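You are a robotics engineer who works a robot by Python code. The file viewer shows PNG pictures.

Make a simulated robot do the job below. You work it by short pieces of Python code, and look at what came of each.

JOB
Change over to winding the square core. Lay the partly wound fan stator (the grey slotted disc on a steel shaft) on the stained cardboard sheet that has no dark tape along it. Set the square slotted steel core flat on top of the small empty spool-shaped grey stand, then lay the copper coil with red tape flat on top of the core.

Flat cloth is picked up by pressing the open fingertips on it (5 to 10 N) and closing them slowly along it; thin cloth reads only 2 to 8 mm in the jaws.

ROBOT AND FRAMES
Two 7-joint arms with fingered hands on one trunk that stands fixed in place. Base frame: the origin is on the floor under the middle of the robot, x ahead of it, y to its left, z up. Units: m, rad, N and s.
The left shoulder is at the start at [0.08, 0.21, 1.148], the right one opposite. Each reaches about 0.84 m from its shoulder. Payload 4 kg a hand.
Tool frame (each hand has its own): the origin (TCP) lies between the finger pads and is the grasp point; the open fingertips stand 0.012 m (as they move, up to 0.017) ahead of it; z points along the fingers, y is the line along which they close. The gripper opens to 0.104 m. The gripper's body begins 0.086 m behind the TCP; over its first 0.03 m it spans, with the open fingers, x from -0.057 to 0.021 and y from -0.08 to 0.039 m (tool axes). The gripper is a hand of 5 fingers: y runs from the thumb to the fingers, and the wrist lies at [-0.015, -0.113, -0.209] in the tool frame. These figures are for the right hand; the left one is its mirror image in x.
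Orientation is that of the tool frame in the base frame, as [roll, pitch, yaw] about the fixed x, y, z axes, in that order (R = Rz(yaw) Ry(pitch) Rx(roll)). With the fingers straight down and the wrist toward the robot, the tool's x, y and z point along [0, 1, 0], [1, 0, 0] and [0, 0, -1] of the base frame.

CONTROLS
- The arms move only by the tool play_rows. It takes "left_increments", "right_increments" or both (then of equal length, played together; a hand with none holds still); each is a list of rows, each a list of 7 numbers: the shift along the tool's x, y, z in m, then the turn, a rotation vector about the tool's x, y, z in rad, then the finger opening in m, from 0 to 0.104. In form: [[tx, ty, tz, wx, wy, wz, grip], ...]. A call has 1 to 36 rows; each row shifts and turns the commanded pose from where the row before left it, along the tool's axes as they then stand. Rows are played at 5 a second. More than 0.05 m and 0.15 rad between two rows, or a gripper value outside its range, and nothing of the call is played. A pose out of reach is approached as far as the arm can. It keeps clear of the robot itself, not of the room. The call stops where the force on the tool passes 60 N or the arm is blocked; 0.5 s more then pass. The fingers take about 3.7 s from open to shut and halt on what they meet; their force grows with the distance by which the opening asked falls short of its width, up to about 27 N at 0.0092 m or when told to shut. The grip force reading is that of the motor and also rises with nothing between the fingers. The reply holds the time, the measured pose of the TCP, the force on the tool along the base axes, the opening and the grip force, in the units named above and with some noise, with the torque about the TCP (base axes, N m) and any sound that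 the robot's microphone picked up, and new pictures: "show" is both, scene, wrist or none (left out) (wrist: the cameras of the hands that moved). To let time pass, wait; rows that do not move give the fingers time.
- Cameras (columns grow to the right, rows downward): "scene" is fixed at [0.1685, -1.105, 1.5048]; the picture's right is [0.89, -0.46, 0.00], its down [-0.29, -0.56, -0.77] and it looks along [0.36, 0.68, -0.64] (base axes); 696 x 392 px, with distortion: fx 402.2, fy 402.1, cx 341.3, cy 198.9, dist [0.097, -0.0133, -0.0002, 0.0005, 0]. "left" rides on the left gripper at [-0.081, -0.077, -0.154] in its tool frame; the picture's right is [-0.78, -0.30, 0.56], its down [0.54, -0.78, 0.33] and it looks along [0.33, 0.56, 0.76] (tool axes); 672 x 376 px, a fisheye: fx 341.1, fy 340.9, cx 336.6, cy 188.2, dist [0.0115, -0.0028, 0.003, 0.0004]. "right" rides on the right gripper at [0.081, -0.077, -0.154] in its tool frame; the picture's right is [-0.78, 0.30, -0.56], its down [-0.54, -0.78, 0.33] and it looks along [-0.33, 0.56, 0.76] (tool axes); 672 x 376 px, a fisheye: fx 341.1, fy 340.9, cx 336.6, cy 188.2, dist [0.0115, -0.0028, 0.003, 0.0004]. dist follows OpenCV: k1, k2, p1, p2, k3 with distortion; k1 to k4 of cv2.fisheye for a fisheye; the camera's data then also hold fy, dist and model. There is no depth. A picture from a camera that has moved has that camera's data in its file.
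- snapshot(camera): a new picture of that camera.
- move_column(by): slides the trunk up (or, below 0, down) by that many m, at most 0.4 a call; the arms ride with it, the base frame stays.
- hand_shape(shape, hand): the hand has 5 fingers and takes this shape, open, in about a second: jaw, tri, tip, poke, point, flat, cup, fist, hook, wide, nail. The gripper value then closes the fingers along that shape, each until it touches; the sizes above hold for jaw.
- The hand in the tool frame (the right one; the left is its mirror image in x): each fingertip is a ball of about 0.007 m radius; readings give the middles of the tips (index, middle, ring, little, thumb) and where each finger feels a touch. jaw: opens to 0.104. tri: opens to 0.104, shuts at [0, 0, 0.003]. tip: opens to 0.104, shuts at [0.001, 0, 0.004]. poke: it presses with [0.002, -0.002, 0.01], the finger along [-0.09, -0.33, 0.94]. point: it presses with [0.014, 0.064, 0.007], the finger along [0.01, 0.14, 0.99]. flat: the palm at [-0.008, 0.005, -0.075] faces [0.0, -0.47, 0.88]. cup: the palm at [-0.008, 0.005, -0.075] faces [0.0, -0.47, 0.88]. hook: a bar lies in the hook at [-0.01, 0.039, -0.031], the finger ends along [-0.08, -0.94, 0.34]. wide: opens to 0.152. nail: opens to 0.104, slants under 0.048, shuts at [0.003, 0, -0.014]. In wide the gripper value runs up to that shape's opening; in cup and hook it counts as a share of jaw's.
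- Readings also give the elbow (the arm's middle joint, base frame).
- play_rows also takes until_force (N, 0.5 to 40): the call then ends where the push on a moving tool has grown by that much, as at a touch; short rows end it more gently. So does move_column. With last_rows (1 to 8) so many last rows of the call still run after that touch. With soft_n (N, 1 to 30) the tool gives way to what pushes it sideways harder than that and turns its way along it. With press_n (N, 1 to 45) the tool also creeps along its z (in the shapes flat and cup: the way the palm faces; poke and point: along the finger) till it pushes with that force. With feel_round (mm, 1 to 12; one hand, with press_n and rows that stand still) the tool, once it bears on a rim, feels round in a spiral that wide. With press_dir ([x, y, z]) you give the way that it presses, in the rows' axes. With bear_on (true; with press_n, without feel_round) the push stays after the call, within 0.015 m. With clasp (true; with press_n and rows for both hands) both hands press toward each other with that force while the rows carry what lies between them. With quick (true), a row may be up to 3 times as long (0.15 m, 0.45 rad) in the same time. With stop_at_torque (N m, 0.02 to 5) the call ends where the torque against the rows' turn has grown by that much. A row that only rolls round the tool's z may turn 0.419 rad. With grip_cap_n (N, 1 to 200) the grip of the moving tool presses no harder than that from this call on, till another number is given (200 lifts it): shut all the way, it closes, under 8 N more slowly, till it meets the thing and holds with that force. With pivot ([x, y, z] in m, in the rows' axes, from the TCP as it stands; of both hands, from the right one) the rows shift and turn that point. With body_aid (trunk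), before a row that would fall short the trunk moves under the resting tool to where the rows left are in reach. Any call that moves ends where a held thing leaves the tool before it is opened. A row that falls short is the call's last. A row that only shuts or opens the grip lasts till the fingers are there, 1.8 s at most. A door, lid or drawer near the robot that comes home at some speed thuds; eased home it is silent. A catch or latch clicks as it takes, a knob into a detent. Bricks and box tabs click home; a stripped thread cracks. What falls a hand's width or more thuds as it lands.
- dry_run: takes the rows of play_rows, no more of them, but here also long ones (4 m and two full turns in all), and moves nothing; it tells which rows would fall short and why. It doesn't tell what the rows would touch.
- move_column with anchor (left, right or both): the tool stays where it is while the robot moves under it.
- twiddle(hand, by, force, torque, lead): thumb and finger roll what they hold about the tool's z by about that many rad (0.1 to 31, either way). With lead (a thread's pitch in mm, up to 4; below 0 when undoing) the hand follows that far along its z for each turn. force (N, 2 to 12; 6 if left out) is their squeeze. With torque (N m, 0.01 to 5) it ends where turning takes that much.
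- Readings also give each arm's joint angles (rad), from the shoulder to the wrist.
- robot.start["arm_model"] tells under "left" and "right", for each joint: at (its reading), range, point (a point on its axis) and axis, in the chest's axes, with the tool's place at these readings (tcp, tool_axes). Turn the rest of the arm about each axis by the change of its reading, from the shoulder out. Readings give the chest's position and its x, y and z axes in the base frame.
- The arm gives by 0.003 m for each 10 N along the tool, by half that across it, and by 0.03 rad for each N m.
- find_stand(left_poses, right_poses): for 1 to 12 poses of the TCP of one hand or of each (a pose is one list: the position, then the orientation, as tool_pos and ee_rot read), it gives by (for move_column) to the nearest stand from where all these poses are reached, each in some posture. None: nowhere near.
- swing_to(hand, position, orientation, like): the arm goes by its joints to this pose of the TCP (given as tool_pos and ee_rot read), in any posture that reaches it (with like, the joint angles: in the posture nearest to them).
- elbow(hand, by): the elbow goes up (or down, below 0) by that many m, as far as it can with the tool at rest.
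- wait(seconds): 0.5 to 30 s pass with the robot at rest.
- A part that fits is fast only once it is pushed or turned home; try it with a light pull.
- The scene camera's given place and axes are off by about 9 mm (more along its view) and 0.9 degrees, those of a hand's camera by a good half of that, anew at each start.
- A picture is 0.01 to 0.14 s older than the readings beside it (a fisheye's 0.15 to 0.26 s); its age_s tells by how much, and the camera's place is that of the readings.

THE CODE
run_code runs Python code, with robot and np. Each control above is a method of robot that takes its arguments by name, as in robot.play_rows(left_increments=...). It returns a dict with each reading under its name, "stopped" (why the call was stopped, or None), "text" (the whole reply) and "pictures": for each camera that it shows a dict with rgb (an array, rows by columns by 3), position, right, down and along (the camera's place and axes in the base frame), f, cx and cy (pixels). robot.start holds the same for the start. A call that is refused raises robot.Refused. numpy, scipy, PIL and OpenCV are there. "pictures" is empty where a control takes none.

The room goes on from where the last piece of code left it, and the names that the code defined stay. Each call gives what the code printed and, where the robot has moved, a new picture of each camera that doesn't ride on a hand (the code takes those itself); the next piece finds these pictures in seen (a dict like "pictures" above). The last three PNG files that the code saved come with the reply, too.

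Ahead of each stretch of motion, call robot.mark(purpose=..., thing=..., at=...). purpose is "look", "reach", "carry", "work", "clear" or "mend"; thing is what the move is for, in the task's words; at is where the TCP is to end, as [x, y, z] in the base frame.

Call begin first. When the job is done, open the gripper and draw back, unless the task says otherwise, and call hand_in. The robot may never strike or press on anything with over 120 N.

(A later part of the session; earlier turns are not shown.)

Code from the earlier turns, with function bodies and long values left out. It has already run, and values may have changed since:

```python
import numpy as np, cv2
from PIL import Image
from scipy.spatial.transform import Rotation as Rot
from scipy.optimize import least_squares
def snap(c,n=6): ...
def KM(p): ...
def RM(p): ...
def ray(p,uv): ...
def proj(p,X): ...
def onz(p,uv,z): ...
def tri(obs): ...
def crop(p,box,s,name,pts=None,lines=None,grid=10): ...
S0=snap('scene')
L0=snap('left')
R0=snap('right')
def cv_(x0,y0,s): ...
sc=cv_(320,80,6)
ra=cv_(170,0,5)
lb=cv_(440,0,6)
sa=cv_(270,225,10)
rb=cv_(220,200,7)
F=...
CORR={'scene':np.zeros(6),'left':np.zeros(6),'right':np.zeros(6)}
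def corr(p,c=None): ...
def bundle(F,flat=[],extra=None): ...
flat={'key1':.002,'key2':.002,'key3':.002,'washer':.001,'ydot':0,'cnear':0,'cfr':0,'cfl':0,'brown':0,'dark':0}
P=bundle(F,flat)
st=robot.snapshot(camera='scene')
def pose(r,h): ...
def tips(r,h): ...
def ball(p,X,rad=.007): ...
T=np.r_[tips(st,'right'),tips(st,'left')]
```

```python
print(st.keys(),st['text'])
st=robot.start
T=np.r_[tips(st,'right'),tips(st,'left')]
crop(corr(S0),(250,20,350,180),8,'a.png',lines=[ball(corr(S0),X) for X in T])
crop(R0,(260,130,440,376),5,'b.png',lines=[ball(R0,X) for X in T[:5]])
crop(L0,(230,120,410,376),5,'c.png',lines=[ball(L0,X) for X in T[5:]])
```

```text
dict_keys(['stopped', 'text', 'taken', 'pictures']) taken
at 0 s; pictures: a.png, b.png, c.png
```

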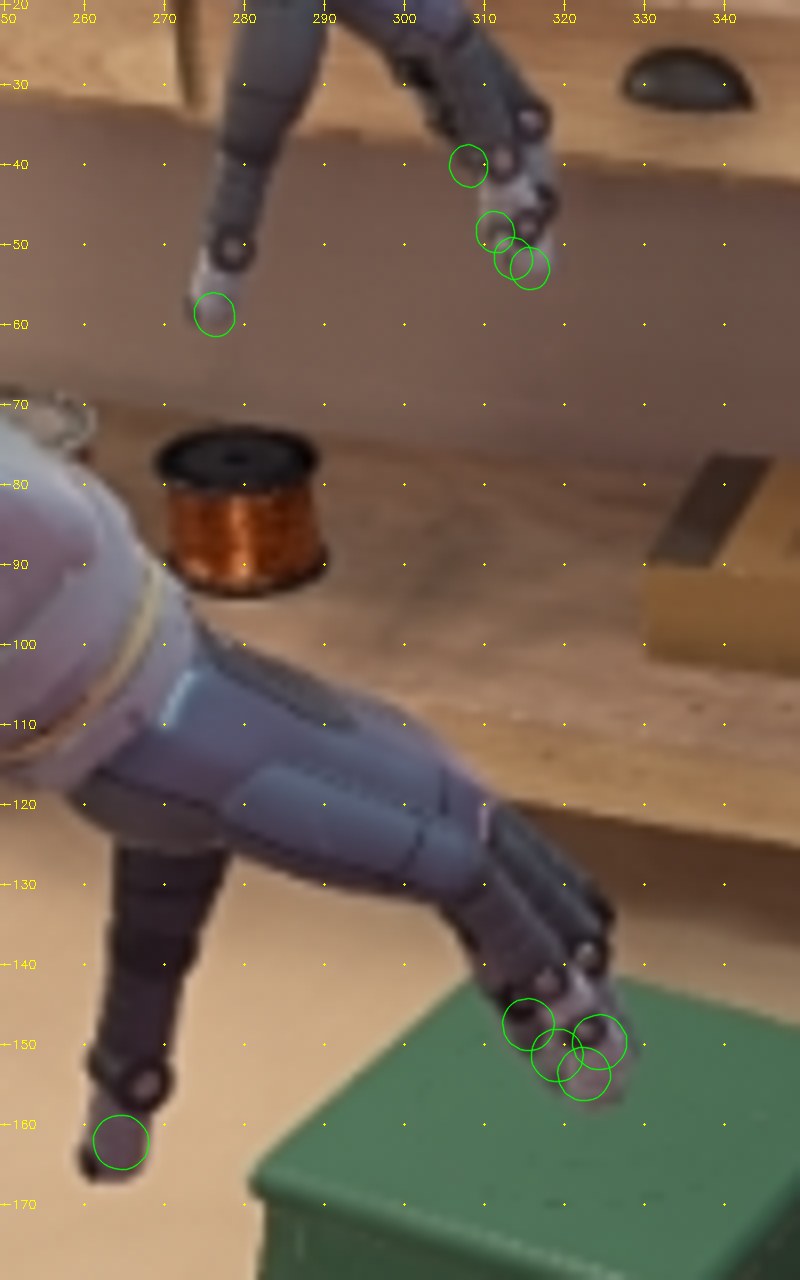

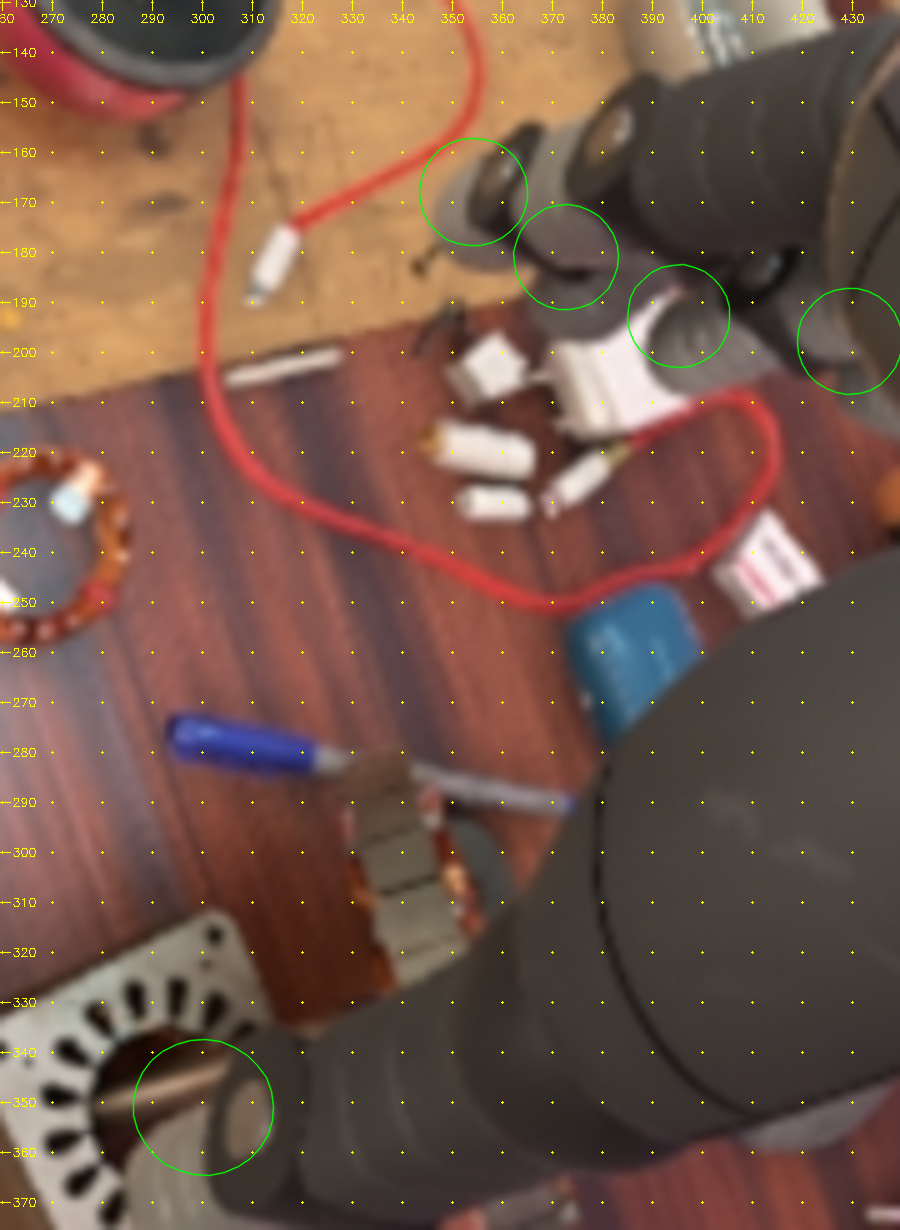

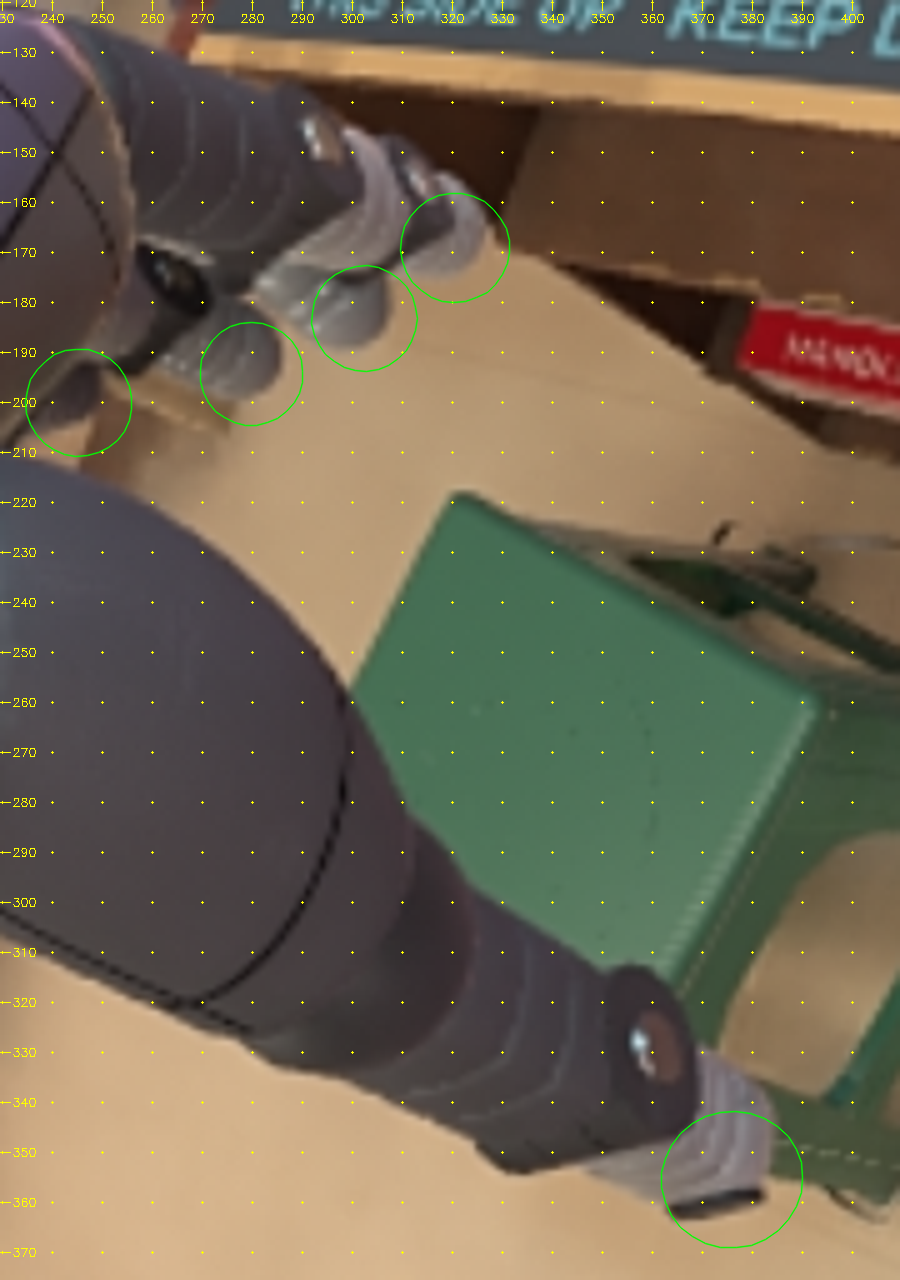

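```python
rc=cv_(260,130,5); lc=cv_(230,120,5); sd_=cv_(250,20,8)
pR,RR=pose(st,'right'); pL,RL=pose(st,'left')
tipobs=[(R0,T[0],rc(482,225),1.5),(R0,T[1],rc(572,297),1.5),(R0,T[2],rc(688,348),1.2),
        (L0,T[5],lc(442,235),1.5),(L0,T[6],lc(348,305),1.2),(L0,T[7],lc(240,358),1.2),
        (S0,T[4],sd_(116,1147),0.8),(S0,T[9],sd_(211,307),0.8),(S0,T[1],sd_(592,1078),1.0),(S0,T[7],sd_(533,262),1.0)]
mir=[(rb(632,1078),lc(655,1046),0.165),(rc(607,135),lc(322,140),0.195)]
def extra(C,z):
    r=[]
    for p,X,uv,s in tipobs: r+=list((proj(corr(p,C[p['cam']]),X)-uv)/s)
    a=corr(R0,C['right']);b=corr(L0,C['left'])
    for ur,ul,d in mir:
        X=RR.T@(a['position']+d*ray(a,ur)-pR); X[0]*=-1
        r+=list((proj(b,pL+RL@X)-ul)/1.5)
    return r
def bundle(F,flat=[],extra=None):
    names=list(F); X0=np.array([tri([(corr(p),uv) for p,uv in F[k]])[0] for k in names])
    cams=['scene','left','right']
    sig={'scene':[.006,.006,.012,.01,.01,.01],'left':[.0035,.0035,.007,.006,.006,.006],'right':[.0035,.0035,.007,.006,.006,.006]}
    def res(x):
        C={c:x[6*i:6*i+6] for i,c in enumerate(cams)}; X=x[19:].reshape(-1,3); r=[]
        for c in cams: r+=list(C[c]/sig[c])
        cache={}
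        for k,P in zip(names,X):
            for p,uv in F[k]:
                if id(p) not in cache: cache[id(p)]=corr(p,C[p['cam']])
                r+=list((proj(cache[id(p)],P)-uv)/0.4)
            if k in flat: r.append((P[2]-x[18]-flat[k])/0.0007)
        if extra: r+=list(extra(C,x[18]))
        return np.array(r)
    s=least_squares(res,np.r_[np.zeros(18),X0[0,2],X0.ravel()],loss='soft_l1',f_scale=2,x_scale=0.005)
    cov=np.linalg.inv(s.jac.T@s.jac); sd=np.sqrt(np.diag(cov))
    for i,c in enumerate(cams): CORR[c]=s.x[6*i:6*i+6]; print(c,np.round(CORR[c],4),np.round(sd[6*i:6*i+6],4))
    print('z card',s.x[18],sd[18],'cost',s.cost)
    return {k:P for k,P in zip(names,s.x[19:].reshape(-1,3))}
P=bundle(F,flat,extra)
print(np.round(extra(CORR,0),1))
for k in P: print(k,np.round(P[k],4))
```

```text
scene [-0.0027 -0.0014  0.0287  0.0134 -0.0093 -0.0073] [0.0038 0.0033 0.0072 0.0037 0.0036 0.0028]
left [ 0.0025  0.0028 -0.0076  0.0006 -0.0004  0.0054] [0.001  0.0009 0.0018 0.0035 0.0038 0.0025]
right [-0.0009 -0.0059  0.0087 -0.0055  0.0032 -0.0063] [0.0008 0.0009 0.0015 0.0033 0.0032 0.0026]
z card 0.7675884716640387 0.0031538847957386256 cost 30.825719679991963
[-0.4  0.1  0.3 -0.5  0.4  1.  -0.5 -0.5  0.6 -0.7  0.5 -0.5  0.4  2.1
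  1.4  1.2 -2.9 -0.8 -3.3 -3.7 -0.4  1.   0.2  1. ]
key1 [ 0.8576 -0.275   0.7698]
key2 [ 0.8143 -0.3247  0.7696]
key3 [ 0.7969 -0.4093  0.7694]
washer [ 0.8062 -0.5094  0.7687]
brass [ 0.6599 -0.3917  0.8216]
s1 [ 0.6626 -0.3739  0.8153]
s2 [ 0.6692 -0.4018  0.8156]
s3 [ 0.6417 -0.3934  0.8155]
ydot [ 0.5564 -0.4158  0.7676]
cnear [ 0.4917 -0.3815  0.7671]
cfr [ 1.1071 -0.4557  0.7676]
cfl [ 0.7679 -0.12    0.7675]
brown [ 0.7208 -0.2733  0.7678]
dark [ 0.6281 -0.332   0.7677]
spat [ 0.9686 -0.6503  0.8029]
coreh1 [ 0.3712 -0.4888  0.7863]
at 0 s; pictures: none, as the robot has not moved
```

```python
tipobs=tipobs[:8]+[(S0,T[2],sd_(592,1080),1.0),(S0,T[5],sd_(530,260),1.0)]
P=bundle(F,flat,extra)
print(np.round(extra(CORR,0),1))
for k in P: print(k,np.round(P[k],4))
```

```text
scene [-0.0015 -0.001   0.021   0.0098 -0.0072 -0.0064] [0.0035 0.003  0.0064 0.0035 0.0033 0.0026]
left [ 0.0026  0.0029 -0.0053  0.002  -0.0018  0.0036] [0.001  0.0009 0.0018 0.0033 0.0038 0.0023]
right [-0.0011 -0.0063  0.0104 -0.0078  0.0043 -0.0067] [0.0008 0.0009 0.0015 0.0034 0.0031 0.0025]
z card 0.7611808495366065 0.002675743961292866 cost 16.439960441539462
[-0.4  0.   0.4 -0.6  0.6  1.  -0.3 -0.5  0.6 -0.7  0.4 -0.4 -0.6  0.6
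  0.1  0.3 -0.6  0.2  0.3  0.4 -0.4  1.5  0.3  0.9]
key1 [ 0.8642 -0.276   0.7633]
key2 [ 0.8204 -0.3263  0.7631]
key3 [ 0.8028 -0.4118  0.763 ]
washer [ 0.8123 -0.513   0.7623]
brass [ 0.664  -0.3937  0.8162]
s1 [ 0.6668 -0.3757  0.8097]
s2 [ 0.6734 -0.4039  0.8101]
s3 [ 0.6457 -0.3954  0.81  ]
ydot [ 0.5596 -0.418   0.7613]
cnear [ 0.4942 -0.3832  0.7608]
cfr [ 1.1161 -0.4592  0.7611]
cfl [ 0.7733 -0.1194  0.761 ]
brown [ 0.7257 -0.2743  0.7613]
dark [ 0.632  -0.3335  0.7614]
spat [ 0.9759 -0.6556  0.7973]
coreh1 [ 0.3721 -0.4914  0.7812]
at 0 s; pictures: none, as the robot has not moved
```

```python
S=corr(S0);Rc=corr(R0);Lc=corr(L0)
ZT=0.758
print('core holes',onz(S,sa(302,447),.781),onz(S,sa(202,684),.781),onz(Rc,rb(277,979),.781),onz(Rc,rb(580,820),.781))
print('core corners',onz(S,sa(170,708),.781),onz(S,sa(520,772),.781),onz(Rc,rb(233,965),.781),onz(Rc,rb(595,778),.781))
for z in (.755,.758,.761): print('core bottom corner',onz(S,sa(183,768),z))
print('table edge',onz(S,[sa(232,790),sa(22,1195),sa(590,80)],ZT),onz(Rc,[rb(15,145),rb(270,900)],ZT))
print('coil',onz(Rc,[rb(345,135),rb(465,260),rb(320,415),rb(203,305),rb(260,200),rb(420,345)],ZT+.004))
se=cv_(240,280,9)
def circfit(Pts):
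    A=np.c_[2*Pts[:,:2],np.ones(len(Pts))];b=(Pts[:,:2]**2).sum(1);c=np.linalg.lstsq(A,b,rcond=None)[0]
    r=np.sqrt(c[2]+c[0]**2+c[1]**2);return c[:2],r,np.std(np.linalg.norm(Pts[:,:2]-c[:2],axis=1))
top=[se(640,221),se(903,470),se(342,500),se(610,718),se(450,285),se(820,295),se(820,635),se(400,640)]
bot=[se(378,750),se(903,730),se(635,985),se(450,915),se(830,900)]
print('bot',circfit(onz(S,bot,ZT+.005)))
for z in np.arange(.82,.88,.01): print(z,circfit(onz(S,top,z)),onz(S,se(622,458),z))
big=[(374.2,275),(494.5,293),(420,237),(446,331),(385,306),(480,258)]
bigb=[(379,343),(459.5,358),(425,386.5),(391,371)]
print(circfit(onz(S,bigb,ZT+.005)))
for z in np.arange(.90,.98,.01): print(z,circfit(onz(S,big,z)))
```

```text
core holes [ 0.37153351 -0.49121624  0.781     ] [ 0.32689291 -0.54351338  0.781     ] [ 0.37224056 -0.49152162  0.781     ] [ 0.42354521 -0.53640455  0.781     ]
core corners [ 0.31848371 -0.54630299  0.781     ] [ 0.37873684 -0.5958358   0.781     ] [ 0.37128775 -0.48291663  0.781     ] [ 0.43234796 -0.5363175   0.781     ]
core bottom corner [ 0.32056401 -0.54290905  0.755     ]
core bottom corner [ 0.31997164 -0.54513269  0.758     ]
core bottom corner [ 0.31937928 -0.54735634  0.761     ]
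table edge [[ 0.3274094  -0.55544569  0.758     ]
 [ 0.25548763 -0.62592765  0.758     ]
 [ 0.49310409 -0.38938826  0.758     ]] [[ 0.49384022 -0.38729629  0.758     ]
 [ 0.38774331 -0.49328711  0.758     ]]
coil [[ 0.53078014 -0.44424085  0.762     ]
 [ 0.52099283 -0.47810028  0.762     ]
 [ 0.47677419 -0.46343995  0.762     ]
 [ 0.48427342 -0.43315246  0.762     ]
 [ 0.50912154 -0.43432776  0.762     ]
 [ 0.50000329 -0.47650188  0.762     ]]
bot (array([ 0.3112466 , -0.69365231]), np.float64(0.05554019929869875), np.float64(0.0003020623298237221))
0.82 (array([ 0.31926137, -0.67004406]), np.float64(0.057838117901640694), np.float64(0.0007323836807474698)) [ 0.31914697 -0.67047527  0.82      ]
0.83 (array([ 0.31711527, -0.67628164]), np.float64(0.056977703438163864), np.float64(0.0007214885559648692)) [ 0.31700257 -0.67670643  0.83      ]
0.84 (array([ 0.31496916, -0.68251922]), np.float64(0.0561172889746873), np.float64(0.0007105934311822543)) [ 0.31485817 -0.6829376   0.84      ]
0.85 (array([ 0.31282306, -0.6887568 ]), np.float64(0.05525687451121301), np.float64(0.0006996983063996682)) [ 0.31271377 -0.68916876  0.85      ]
0.86 (array([ 0.31067695, -0.69499437]), np.float64(0.05439646004773396), np.float64(0.000688803181617056)) [ 0.31056936 -0.69539993  0.86      ]
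0.87 (array([ 0.30853085, -0.70123195]), np.float64(0.0535360455842546), np.float64(0.0006779080568344204)) [ 0.30842496 -0.70163109  0.87      ]
0.88 (array([ 0.30638475, -0.70746953]), np.float64(0.05267563112078123), np.float64(0.0006670129320518413)) [ 0.30628056 -0.70786225  0.88      ]
(array([ 0.51048901, -0.76412549]), np.float64(0.07723117913056131), np.float64(3.00573047288217e-05))
0.9 (array([ 0.55266371, -0.72360498]), np.float64(0.11065903451798619), np.float64(0.0020059715285493072))
0.91 (array([ 0.5462865 , -0.72978075]), np.float64(0.10879046414356705), np.float64(0.0019720990211078647))
0.92 (array([ 0.5399093 , -0.73595652]), np.float64(0.106921893769152), np.float64(0.0019382265136664678))
0.93 (array([ 0.53353209, -0.7421323 ]), np.float64(0.10505332339473544), np.float64(0.001904354006225023))
0.9400000000000001 (array([ 0.52715488, -0.74830807]), np.float64(0.10318475302031946), np.float64(0.0018704814987836025))
0.9500000000000001 (array([ 0.52077767, -0.75448384]), np.float64(0.10131618264590408), np.float64(0.0018366089913421726))
0.9600000000000001 (array([ 0.51440047, -0.76065961]), np.float64(0.09944761227148487), np.float64(0.0018027364839007382))
0.9700000000000001 (array([ 0.50802326, -0.76683539]), np.float64(0.09757904189706332), np.float64(0.0017688639764593095))
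at 0 s; pictures: none, as the robot has not moved
```

```python
def frame(az,el):
    n=np.array([np.cos(el)*np.cos(az),np.cos(el)*np.sin(az),np.sin(el)])
    a=np.array([-np.sin(az),np.cos(az),0]); b=np.cross(n,a); return n,a,b
def circ(C,a,b,r,N=120,t0=0,t1=2*np.pi):
    t=np.linspace(t0,t1,N); return C+r*(np.outer(np.cos(t),a)+np.outer(np.sin(t),b))
def pdist(poly,pts):
    pts=np.array(pts,float);A=poly[:-1];B=poly[1:];d=B-A
    t=np.clip(((pts[:,None]-A)*d).sum(-1)/(d*d).sum(-1),0,1)
    return np.linalg.norm(pts[:,None]-A-t[...,None]*d,axis=-1).min(1)
front=[sa(*q) for q in [(505,430),(505,520),(520,600),(555,700),(610,790),(680,845),(740,865),(820,845),(880,775),(912,660),(905,530),(880,420),(830,310),(770,240),(700,205),(630,210),(560,255),(520,330)]]
back=[sa(*q) for q in [(440,420),(437,500),(455,600),(490,700),(540,790),(470,310),(520,250)]]
rback=[rb(*q) for q in [(762,610),(785,690),(810,770),(838,880)]]
rfront=[rb(*q) for q in [(848,565),(875,660),(895,735),(935,830)]]
def stres(x):
    C=x[:3];n,a,b=frame(x[3],x[4]);r,t,l1,l2=x[5:9]
    f=circ(C+n*t/2,a,b,r);k=circ(C-n*t/2,a,b,r)
    return np.r_[pdist(proj(S,f),front),pdist(proj(S,k),back),pdist(proj(Rc,f),rfront),pdist(proj(Rc,k),rback),
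      proj(S,C+n*l1)-sa(792,502),(proj(S,C-n*l2)-sa(360,610))*.5,(proj(Rc,C-n*l2)-rb(425,1062))*.5]
s=least_squares(stres,[.43,-.6,.815,-.8,.4,.06,.016,.03,.1],x_scale=[.01,.01,.01,.1,.1,.01,.01,.01,.01])
xs=s.x;print(np.round(xs,4),np.degrees(xs[3:5]),s.cost,np.round(s.fun,1))
def stlines(x):
    C=x[:3];n,a,b=frame(x[3],x[4]);r,t,l1,l2=x[5:9]
    return [circ(C+n*t/2,a,b,r),circ(C-n*t/2,a,b,r),np.array([C+n*l1,C-n*l2])]
Ls=stlines(xs);print('lowest',Ls[1][:,2].min(),'ends',Ls[2])
crop(S,(270,225,400,345),8,'a.png',lines=Ls)
crop(Rc,(240,260,440,376),6,'b.png',lines=Ls)
crop(Lc,(235,10,305,75),12,'c.png')
```

```text
[ 0.424  -0.5854  0.8236 -0.802   0.5957  0.0692  0.0176  0.0283  0.0947] [-45.94973321  34.13011951] 2.8947124652398353 [ 0.   0.1  0.   0.1  0.2  0.1  0.   0.3  0.5  0.3  0.4  0.4  0.1  0.
  0.2  0.5  0.3  0.4  0.2  0.1  0.5  0.7  0.3  0.4  0.   1.   0.2  0.1
  0.4  0.6  0.4  1.   0.3  0.1  0.6  0.  -0.7 -0.   0.1]
lowest 0.761374592563026 ends [[ 0.44029997 -0.60222907  0.83950445]
 [ 0.36948144 -0.52902297  0.77046546]]
at 0 s; pictures: a.png, b.png, c.png
```

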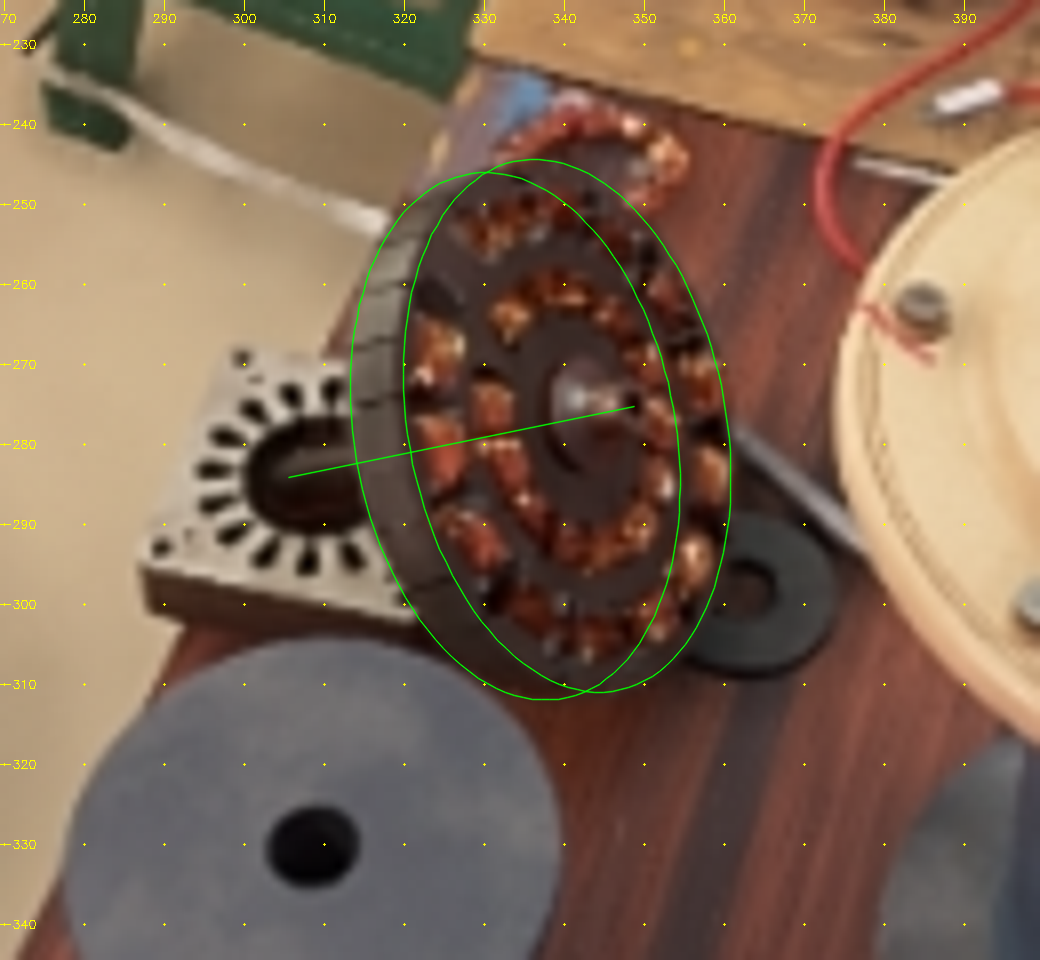

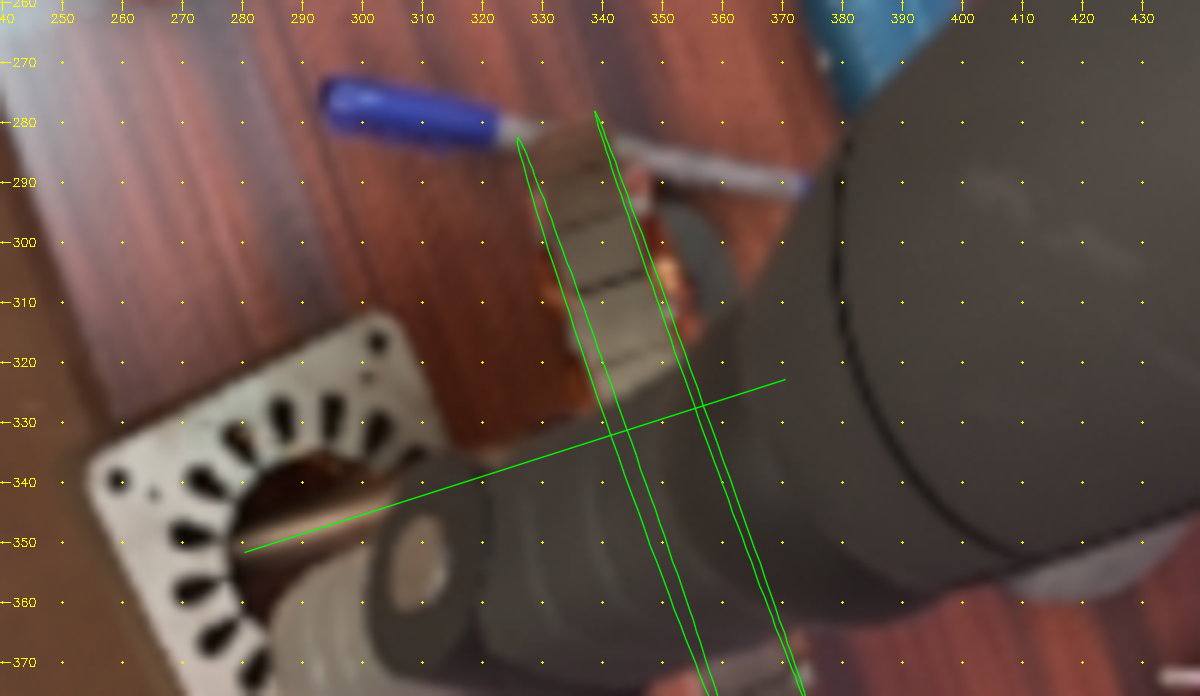

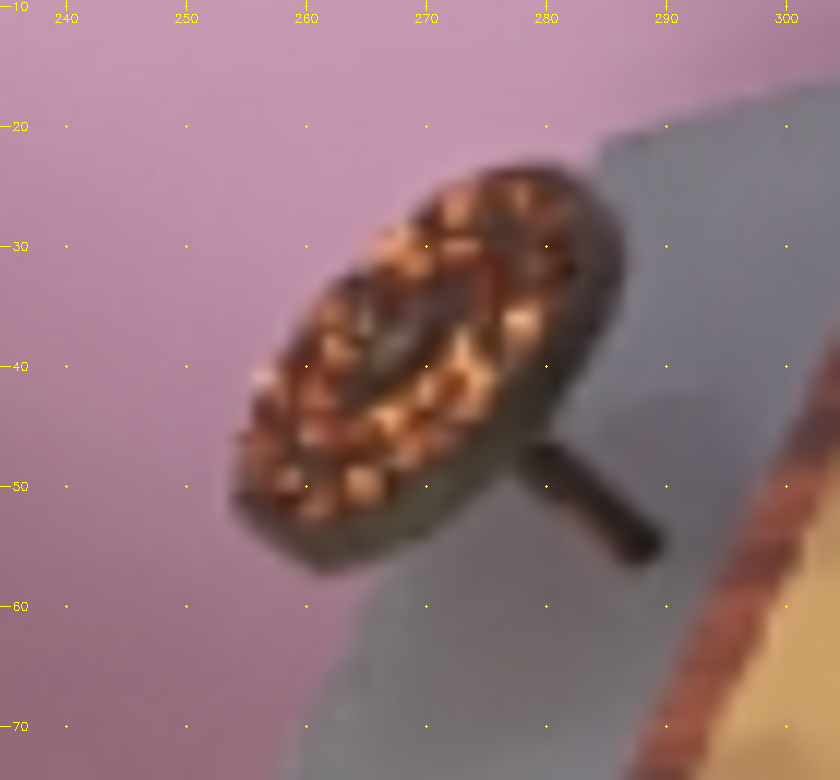

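```python
def rect(p,C,a,b,half,N=900,name=None,rings=(),lines=(),step=None):
    g=np.linspace(-half,half,N);U,V=np.meshgrid(g,-g)
    X=C+U.reshape(-1,1)*a+V.reshape(-1,1)*b
    uv=proj(p,X).astype(np.float32).reshape(N,N,2)
    im=cv2.remap(p['rgb'],uv[...,0],uv[...,1],cv2.INTER_CUBIC)
    k=(N-1)/2/half;c=(N-1)/2
    for r in rings: cv2.circle(im,(int(c),int(c)),int(r*k),(0,255,0),1)
    for L in lines:
        q=np.c_[c+k*(L-C)@a,c-k*(L-C)@b].round().astype(np.int32);cv2.polylines(im,[q],False,(0,255,0),1,cv2.LINE_AA)
    if step:
        m=int(half/step)
        for i in range(-m,m+1):
            for j in range(-m,m+1): cv2.circle(im,(int(round(c+i*step*k)),int(round(c+j*step*k))),3 if i==j==0 else 1,(255,255,0),-1)
    if name: Image.fromarray(im).save(name)
    return im
C=xs[:3];n,a,b=frame(xs[3],xs[4])
rect(S,C+n*.011,a,b,.08,800,'a.png',rings=(.02,.03,.04,.05,.06))
ex,ey,ez=np.eye(3)
xp=xs.copy();xp[:3]=[.762,-.270,.824];xp[3]=np.radians(-35)
rect(Rc,np.array([.68,-.35,.761]),ex,ey,.28,1000,'b.png',lines=stlines(xp),step=.05)
from scipy.spatial.transform import Slerp
from scipy.interpolate import CubicSpline
def toolR(az,el):
    n,a,b=frame(np.radians(az),np.radians(el)); return np.c_[a,n,-b]
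def rows_from(p0,R0_,path):
    rows=[];p,R=p0,R0_
    for q,Q,g in path:
        rows.append([*(R.T@(q-p)),*Rot.from_matrix(R.T@Q).as_rotvec(),float(g)]);p,R=q,Q
    return [[float(v) for v in r] for r in rows]
def bez(ctrl,t):
    c=[np.array(x,float) for x in ctrl]
    while len(c)>1: c=[(1-t)*c[i]+t*c[i+1] for i in range(len(c)-1)]
    return c[0]
def curve(ctrl,Ra,Rb,ga,gb,N,rot=(0,1),ease=(1,1)):
    tt=np.linspace(0,1,200);pp=np.array([bez(ctrl,t) for t in tt]);L=np.r_[0,np.cumsum(np.linalg.norm(np.diff(pp,axis=0),axis=1))]
    u=(np.arange(N)+.5)/N;v=np.ones(N)
    if ease[0]: v=np.minimum(v,np.sin(np.minimum(u/.3,1)*np.pi/2))
    if ease[1]: v=np.minimum(v,np.sin(np.minimum((1-u)/.3,1)*np.pi/2))
    s=np.clip(np.cumsum(v)/v.sum(),0,1);sl=Slerp([0,1],Rot.from_matrix([Ra,Rb]));out=[]
    for i,f in enumerate(s):
        t=np.interp(f*L[-1],L,tt);w=np.clip((f-rot[0])/(rot[1]-rot[0]),0,1)
        out.append((bez(ctrl,t),sl(w).as_matrix(),ga+(gb-ga)*(i+1)/N))
    return out
def show(r):
    for k in ['stopped','time_s','right_tool_pos','right_ee_rot','right_force','right_wrist_torque','right_finger_gap','right_gripper_force','right_fingertips','right_joint angles','right_elbow','chest position']: print(k,r.get(k))
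    for l in r['text'].split('\n'):
        if not l.startswith(('left_','time_s','chest','trunk','right_tool_pos','right_ee_rot','right_force:','right_wrist_torque','right_finger_gap','right_gripper_force','right_fingertips','right_joint','right_elbow')): print('  |',l)
Rg=toolR(-46,34);print(Rg,np.linalg.det(Rg))
pre=C+b*.105
path=curve([pR,pre+b*.06,pre],RR,Rg,.104,.06,13,rot=(0,.95))
rows=rows_from(pR,RR,path);print(np.round(rows,3))
print(robot.dry_run(right_increments=rows)['text'])
eul=lambda R:list(Rot.from_matrix(R).as_euler('xyz'))
poses=[[*(C+b*.035),*eul(Rg)],[.745,-.258,.853,*eul(toolR(-35,34))],[.375,-.54,.775,*eul(toolR(-41,0))],[.311,-.693,.875,*eul(toolR(-50,0))],[.311,-.693,.93,*eul(toolR(-50,0))],[.504,-.455,.77,*eul(toolR(-50,0))]]
print(robot.find_stand(right_poses=[[float(v) for v in p] for p in poses])['text'])
```

```text
[[ 0.7193398   0.57589789  0.38844803]
 [ 0.69465837 -0.59635972 -0.40224971]
 [ 0.          0.5591929  -0.82903757]] 0.9999999999999998
[[-0.003 -0.001  0.002 -0.012 -0.005  0.016  0.101]
 [-0.008 -0.003  0.006 -0.033 -0.014  0.046  0.097]
 [-0.012 -0.004  0.009 -0.049 -0.021  0.068  0.094]
 [-0.014 -0.004  0.011 -0.057 -0.024  0.079  0.09 ]
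 [-0.014 -0.003  0.012 -0.058 -0.025  0.08   0.087]
 [-0.013 -0.002  0.013 -0.058 -0.025  0.08   0.084]
 [-0.013 -0.002  0.013 -0.058 -0.025  0.08   0.08 ]
 [-0.012 -0.001  0.014 -0.058 -0.025  0.08   0.077]
 [-0.01  -0.     0.015 -0.058 -0.025  0.08   0.074]
 [-0.008  0.     0.016 -0.057 -0.024  0.079  0.07 ]
 [-0.004  0.     0.015 -0.049 -0.021  0.068  0.067]
 [-0.001  0.     0.01  -0.015 -0.006  0.021  0.063]
 [-0.     0.     0.004  0.     0.     0.     0.06 ]]
every row is in reach
right fingertips at the last pose, as now bent (base frame): [[0.421, -0.574, 0.941], [0.41, -0.587, 0.941], [0.396, -0.597, 0.944], [0.377, -0.599, 0.959], [0.349, -0.508, 0.876]]
by: -0.1
at 0 s; pictures: scene, a.png, b.png
```

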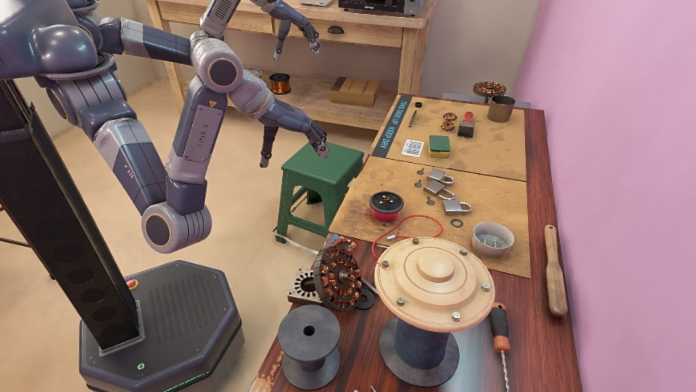

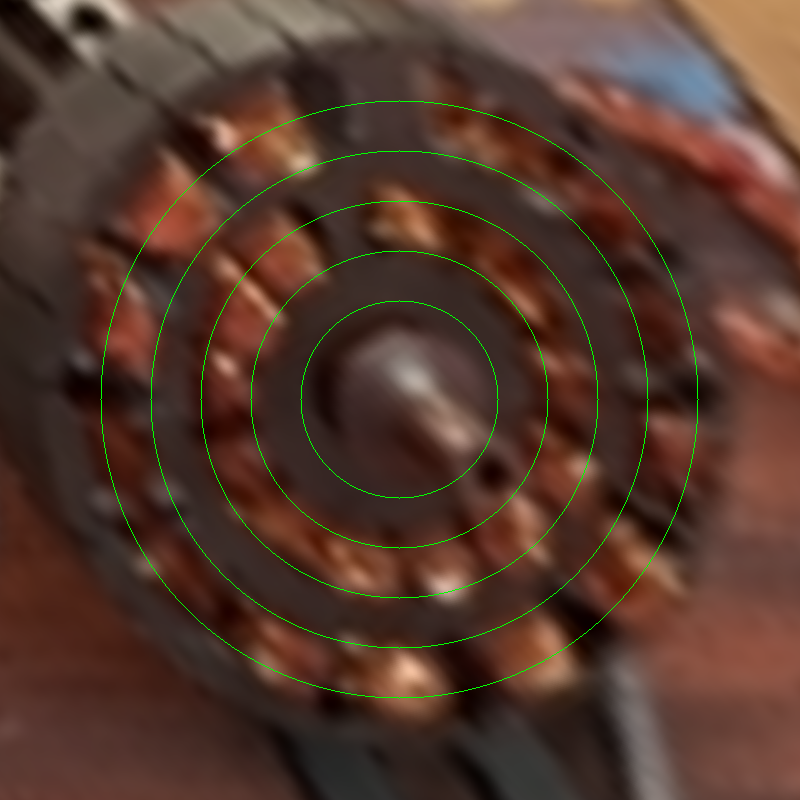

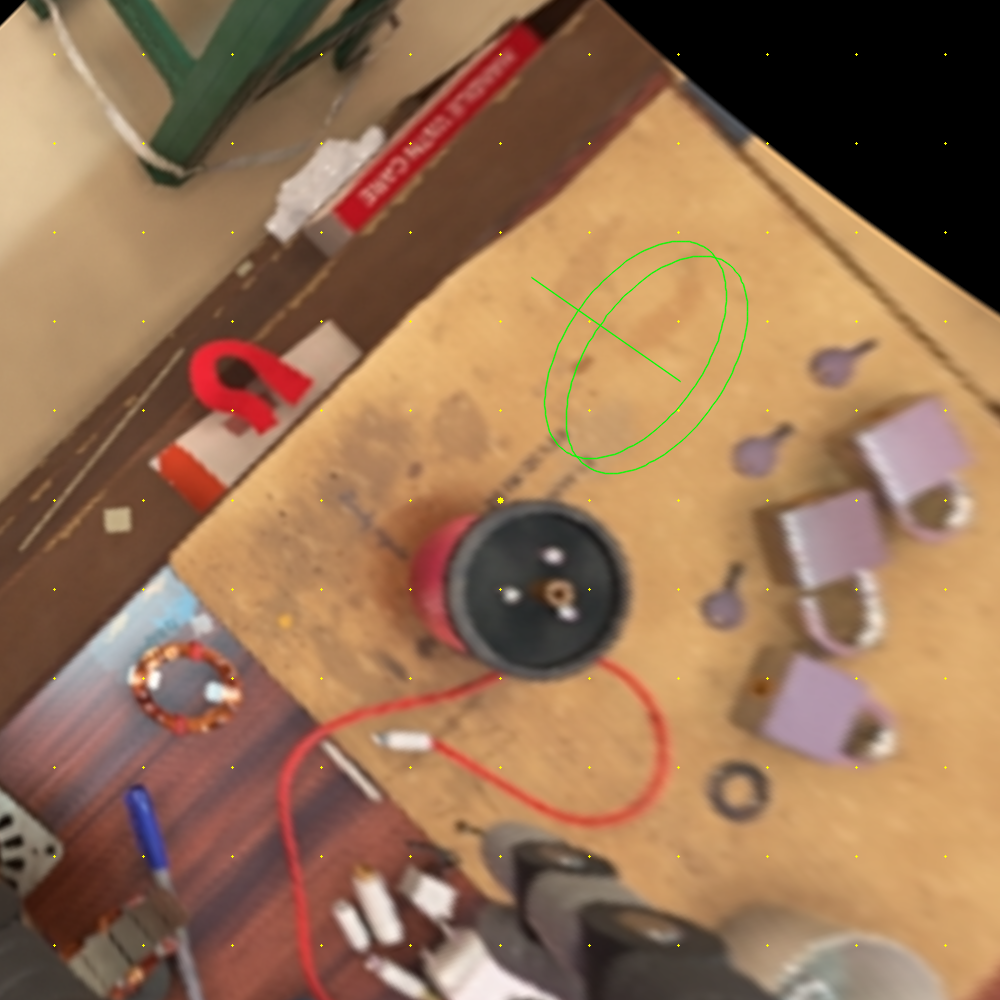

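```python
for p in poses: print(np.round(p,2),robot.find_stand(right_poses=[[float(v) for v in p]])['text'])
AM=robot.start['arm_model']['right'];q0=np.array(AM['at']);rng=np.array(AM['range'])
def fk(q,chest):
    R=np.eye(3);t=np.zeros(3);pts=[]
    for i in range(7):
        ax=np.array(AM['axis'][i]);ax/=np.linalg.norm(ax);pt=np.array(AM['point'][i]);pts.append(R@pt+t+chest)
        Ri=Rot.from_rotvec(ax*(q[i]-q0[i])).as_matrix();t=t+R@(pt-Ri@pt);R=R@Ri
    return R@np.array(AM['tcp'])+t+chest,R@np.array(AM['tool_axes']).T,np.array(pts)
def ik(p,R,chest,qi,w=.002):
    def f(q):
        P_,Q,_=fk(q,chest);return np.r_[P_-p,.3*Rot.from_matrix(R.T@Q).as_rotvec(),w*(q-qi)]
    s=least_squares(f,np.clip(qi,rng[:,0]+1e-3,rng[:,1]-1e-3),bounds=(rng[:,0],rng[:,1]));return s.x,np.linalg.norm(s.fun[:6])
ch=np.array(robot.start['chest position'])
for dz in (0,-.1,-.15,-.2):
    q=q0;print('dz',dz)
    for p in poses:
        q,e=ik(np.array(p[:3]),Rot.from_euler('xyz',p[3:]).as_matrix(),ch+[0,0,dz],q)
        print(np.round(q,2),round(e,4),np.round(fk(q,ch+[0,0,dz])[2][3],2))
```

```text
[ 0.41 -0.57  0.85  2.55  0.    0.77] by: 0.0
[ 0.74 -0.26  0.85  2.55  0.    0.96] by: -0.2
[ 0.38 -0.54  0.78  3.14  0.    0.86] by: 0.0
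[ 0.31 -0.69  0.88  3.14  0.    0.7 ] by: 0.0
[ 0.31 -0.69  0.93  3.14  0.    0.7 ] by: 0.0
[ 0.5  -0.46  0.77  3.14  0.    0.7 ] by: 0.0
dz 0
[ 1.29  0.08 -0.41  1.82  0.14 -0.66 -0.11] 0.0001 [ 0.07 -0.22  0.85]
[ 0.16  0.82 -0.63  0.91 -0.7  -1.    1.29] 0.0001 [ 0.28 -0.25  0.93]
[ 1.04  0.27 -0.14  1.67  0.15 -1.31 -0.17] 0.0001 [ 0.11 -0.27  0.86]
[ 1.25  0.73 -0.03  1.38  0.22 -1.5  -0.29] 0.0 [ 0.14 -0.39  0.91]
[ 1.24  0.84 -0.03  1.41  0.23 -1.63 -0.26] 0.0 [ 0.15 -0.41  0.94]
[ 0.71  0.42 -0.34  1.48 -0.17 -1.32  0.51] 0.0 [ 0.16 -0.28  0.87]
dz -0.1
[ 1.31  0.3  -0.46  1.99  0.12 -1.02  0.04] 0.0 [ 0.09 -0.28  0.76]
[ 0.2   0.94 -0.66  1.07 -0.51 -1.17  1.08] 0.0001 [ 0.31 -0.27  0.86]
[ 1.1   0.48 -0.22  1.81  0.2  -1.63 -0.08] 0.0 [ 0.13 -0.32  0.77]
[ 1.29  0.95 -0.1   1.4   0.28 -1.72 -0.2 ] 0.0 [ 0.14 -0.43  0.86]
[ 1.28  1.09 -0.09  1.36  0.29 -1.82 -0.18] 0.0 [ 0.15 -0.46  0.89]
[ 0.76  0.61 -0.41  1.62 -0.08 -1.62  0.5 ] 0.0 [ 0.19 -0.32  0.79]
dz -0.15
[ 1.32  0.47 -0.49  2.03  0.15 -1.2   0.13] 0.0 [ 0.1  -0.33  0.72]
[ 0.22  1.05 -0.7   1.11 -0.4  -1.26  1.02] 0.0001 [ 0.32 -0.28  0.84]
[ 1.15  0.62 -0.28  1.83  0.26 -1.78 -0.01] 0.0 [ 0.14 -0.36  0.75]
[ 1.32  1.09 -0.14  1.37  0.33 -1.8  -0.15] 0.0 [ 0.14 -0.46  0.84]
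[ 1.31  1.24 -0.13  1.3   0.35 -1.89 -0.13] 0.0 [ 0.15 -0.48  0.88]
[ 0.79  0.75 -0.46  1.64  0.   -1.76  0.52] 0.0 [ 0.21 -0.35  0.77]
dz -0.2
[ 1.32  0.66 -0.5   2.04  0.21 -1.36  0.2 ] 0.0 [ 0.11 -0.38  0.7 ]
[ 0.24  1.17 -0.74  1.12 -0.3  -1.33  0.98] 0.0001 [ 0.34 -0.29  0.82]
[ 1.18  0.79 -0.31  1.82  0.34 -1.91  0.06] 0.0 [ 0.15 -0.4   0.72]
[ 1.34  1.23 -0.19  1.31  0.4  -1.87 -0.1 ] 0.0 [ 0.14 -0.48  0.83]
[ 1.33  1.39 -0.17  1.2   0.41 -1.93 -0.09] 0.0 [ 0.15 -0.49  0.88]
[ 0.82  0.9  -0.5   1.64  0.09 -1.88  0.55] 0.0 [ 0.23 -0.38  0.75]
at 0 s; pictures: scene
```

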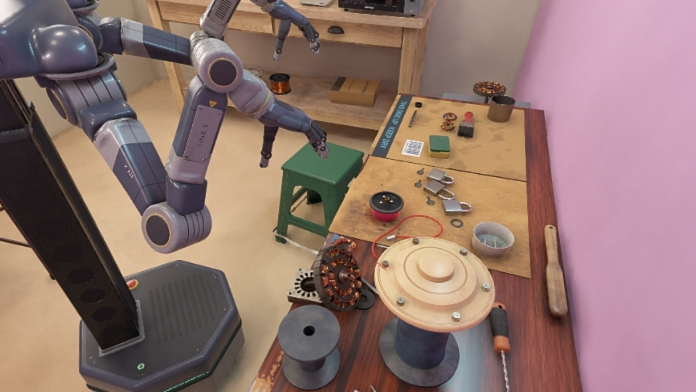

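```python
for az in (-35,-25,-15,0):
    Rp=toolR(az,34);Cp=np.array([.755,-.275,.824]);G=C+b*.035;Gp=Cp-Rp[:,2]*.035
    path=[(pre,Rg,.06),(G,Rg,.06),(G+[0,0,.09],Rg,.02),(Gp+[0,0,.09],Rp,.02),(Gp,Rp,.02),(Gp-Rp[:,2]*.07,Rp,.06)]
    print(az,robot.dry_run(right_increments=rows_from(pR,RR,path))['text'],robot.find_stand(right_poses=[[float(v) for v in [*Gp,*eul(Rp)]]])['text'])
```

```text
-35 every row is in reach
right fingertips at the last pose, as now bent (base frame): [[0.75, -0.264, 0.941], [0.742, -0.279, 0.941], [0.73, -0.291, 0.944], [0.711, -0.296, 0.959], [0.667, -0.213, 0.876]] by: -0.2
-25 every row is in reach
right fingertips at the last pose, as now bent (base frame): [[0.748, -0.265, 0.941], [0.743, -0.281, 0.941], [0.733, -0.295, 0.944], [0.716, -0.304, 0.959], [0.658, -0.229, 0.876]] by: -0.1
-15 every row is in reach
right fingertips at the last pose, as now bent (base frame): [[0.747, -0.266, 0.941], [0.744, -0.283, 0.941], [0.737, -0.298, 0.944], [0.722, -0.31, 0.959], [0.651, -0.247, 0.876]] by: -0.1
0 every row is in reach
right fingertips at the last pose, as now bent (base frame): [[0.745, -0.268, 0.941], [0.747, -0.285, 0.941], [0.744, -0.302, 0.944], [0.732, -0.317, 0.959], [0.648, -0.274, 0.876]] by: -0.1
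at 0 s; pictures: scene
```

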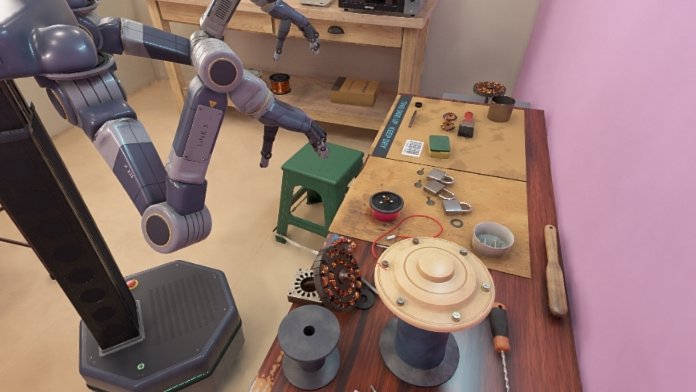

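```python
cur=[pR.copy(),RR.copy()]
def play(path,**kw):
    global last
    r=robot.play_rows(right_increments=rows_from(cur[0],cur[1],path),**kw);last=r
    if r['stopped']: cur[0],cur[1]=pose(r,'right')
    else: cur[0],cur[1]=path[-1][0].copy(),path[-1][1].copy()
    show(r);p,R=pose(r,'right');print('err',np.round(p-cur[0],4),np.round(Rot.from_matrix(cur[1].T@R).as_rotvec(),4))
    return r
def look(c,n=5):
    p=snap(c,n);p['cam']=c;return p
fl=lambda v:[float(x) for x in v]
robot.mark(purpose='reach',thing='partly wound fan stator',at=fl(C+b*.035))
pre=C+b*.10+a*.005
path=curve([pR,pre+b*.06,pre],RR,Rg,.104,.062,14,rot=(0,.95))
r=play(path)
R1=look('right');S1=look('scene')
crop(corr(R1),(0,0,672,376),2,'a.png',lines=stlines(xs),grid=0)
crop(corr(R1),(170,130,450,376),5,'b.png',grid=20)
```

```text
stopped None
time_s 3.8
right_tool_pos [0.3877, -0.5418, 0.9064]
right_ee_rot [2.545, 0.004, 0.768]
right_force [0.1, 1.0, 0.5]
right_wrist_torque [0.03, 0.01, 0.0]
right_finger_gap 0.0647
right_gripper_force 0.0
right_fingertips [[0.0064, 0.0377, 0.0052], [-0.0112, 0.0375, 0.0035], [-0.0278, 0.0382, 0.0001], [-0.0424, 0.0411, -0.0114], [-0.0004, -0.0392, 0.0031]]
right_joint angles [1.536, 0.044, -0.646, 2.066, 0.119, -0.857, -0.084]
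right_elbow [0.0695, -0.2087, 0.8467]
chest position [0.0024, -0.0008, 1.1488]
  | right_shape: jaw
  | right joints allow a turn about the tool's z of: [4.363, -4.363]
err [-0.0009 -0.0002 -0.    ] [-0.0032 -0.0033 -0.0023]
at 4 s; pictures: scene, a.png, b.png
```

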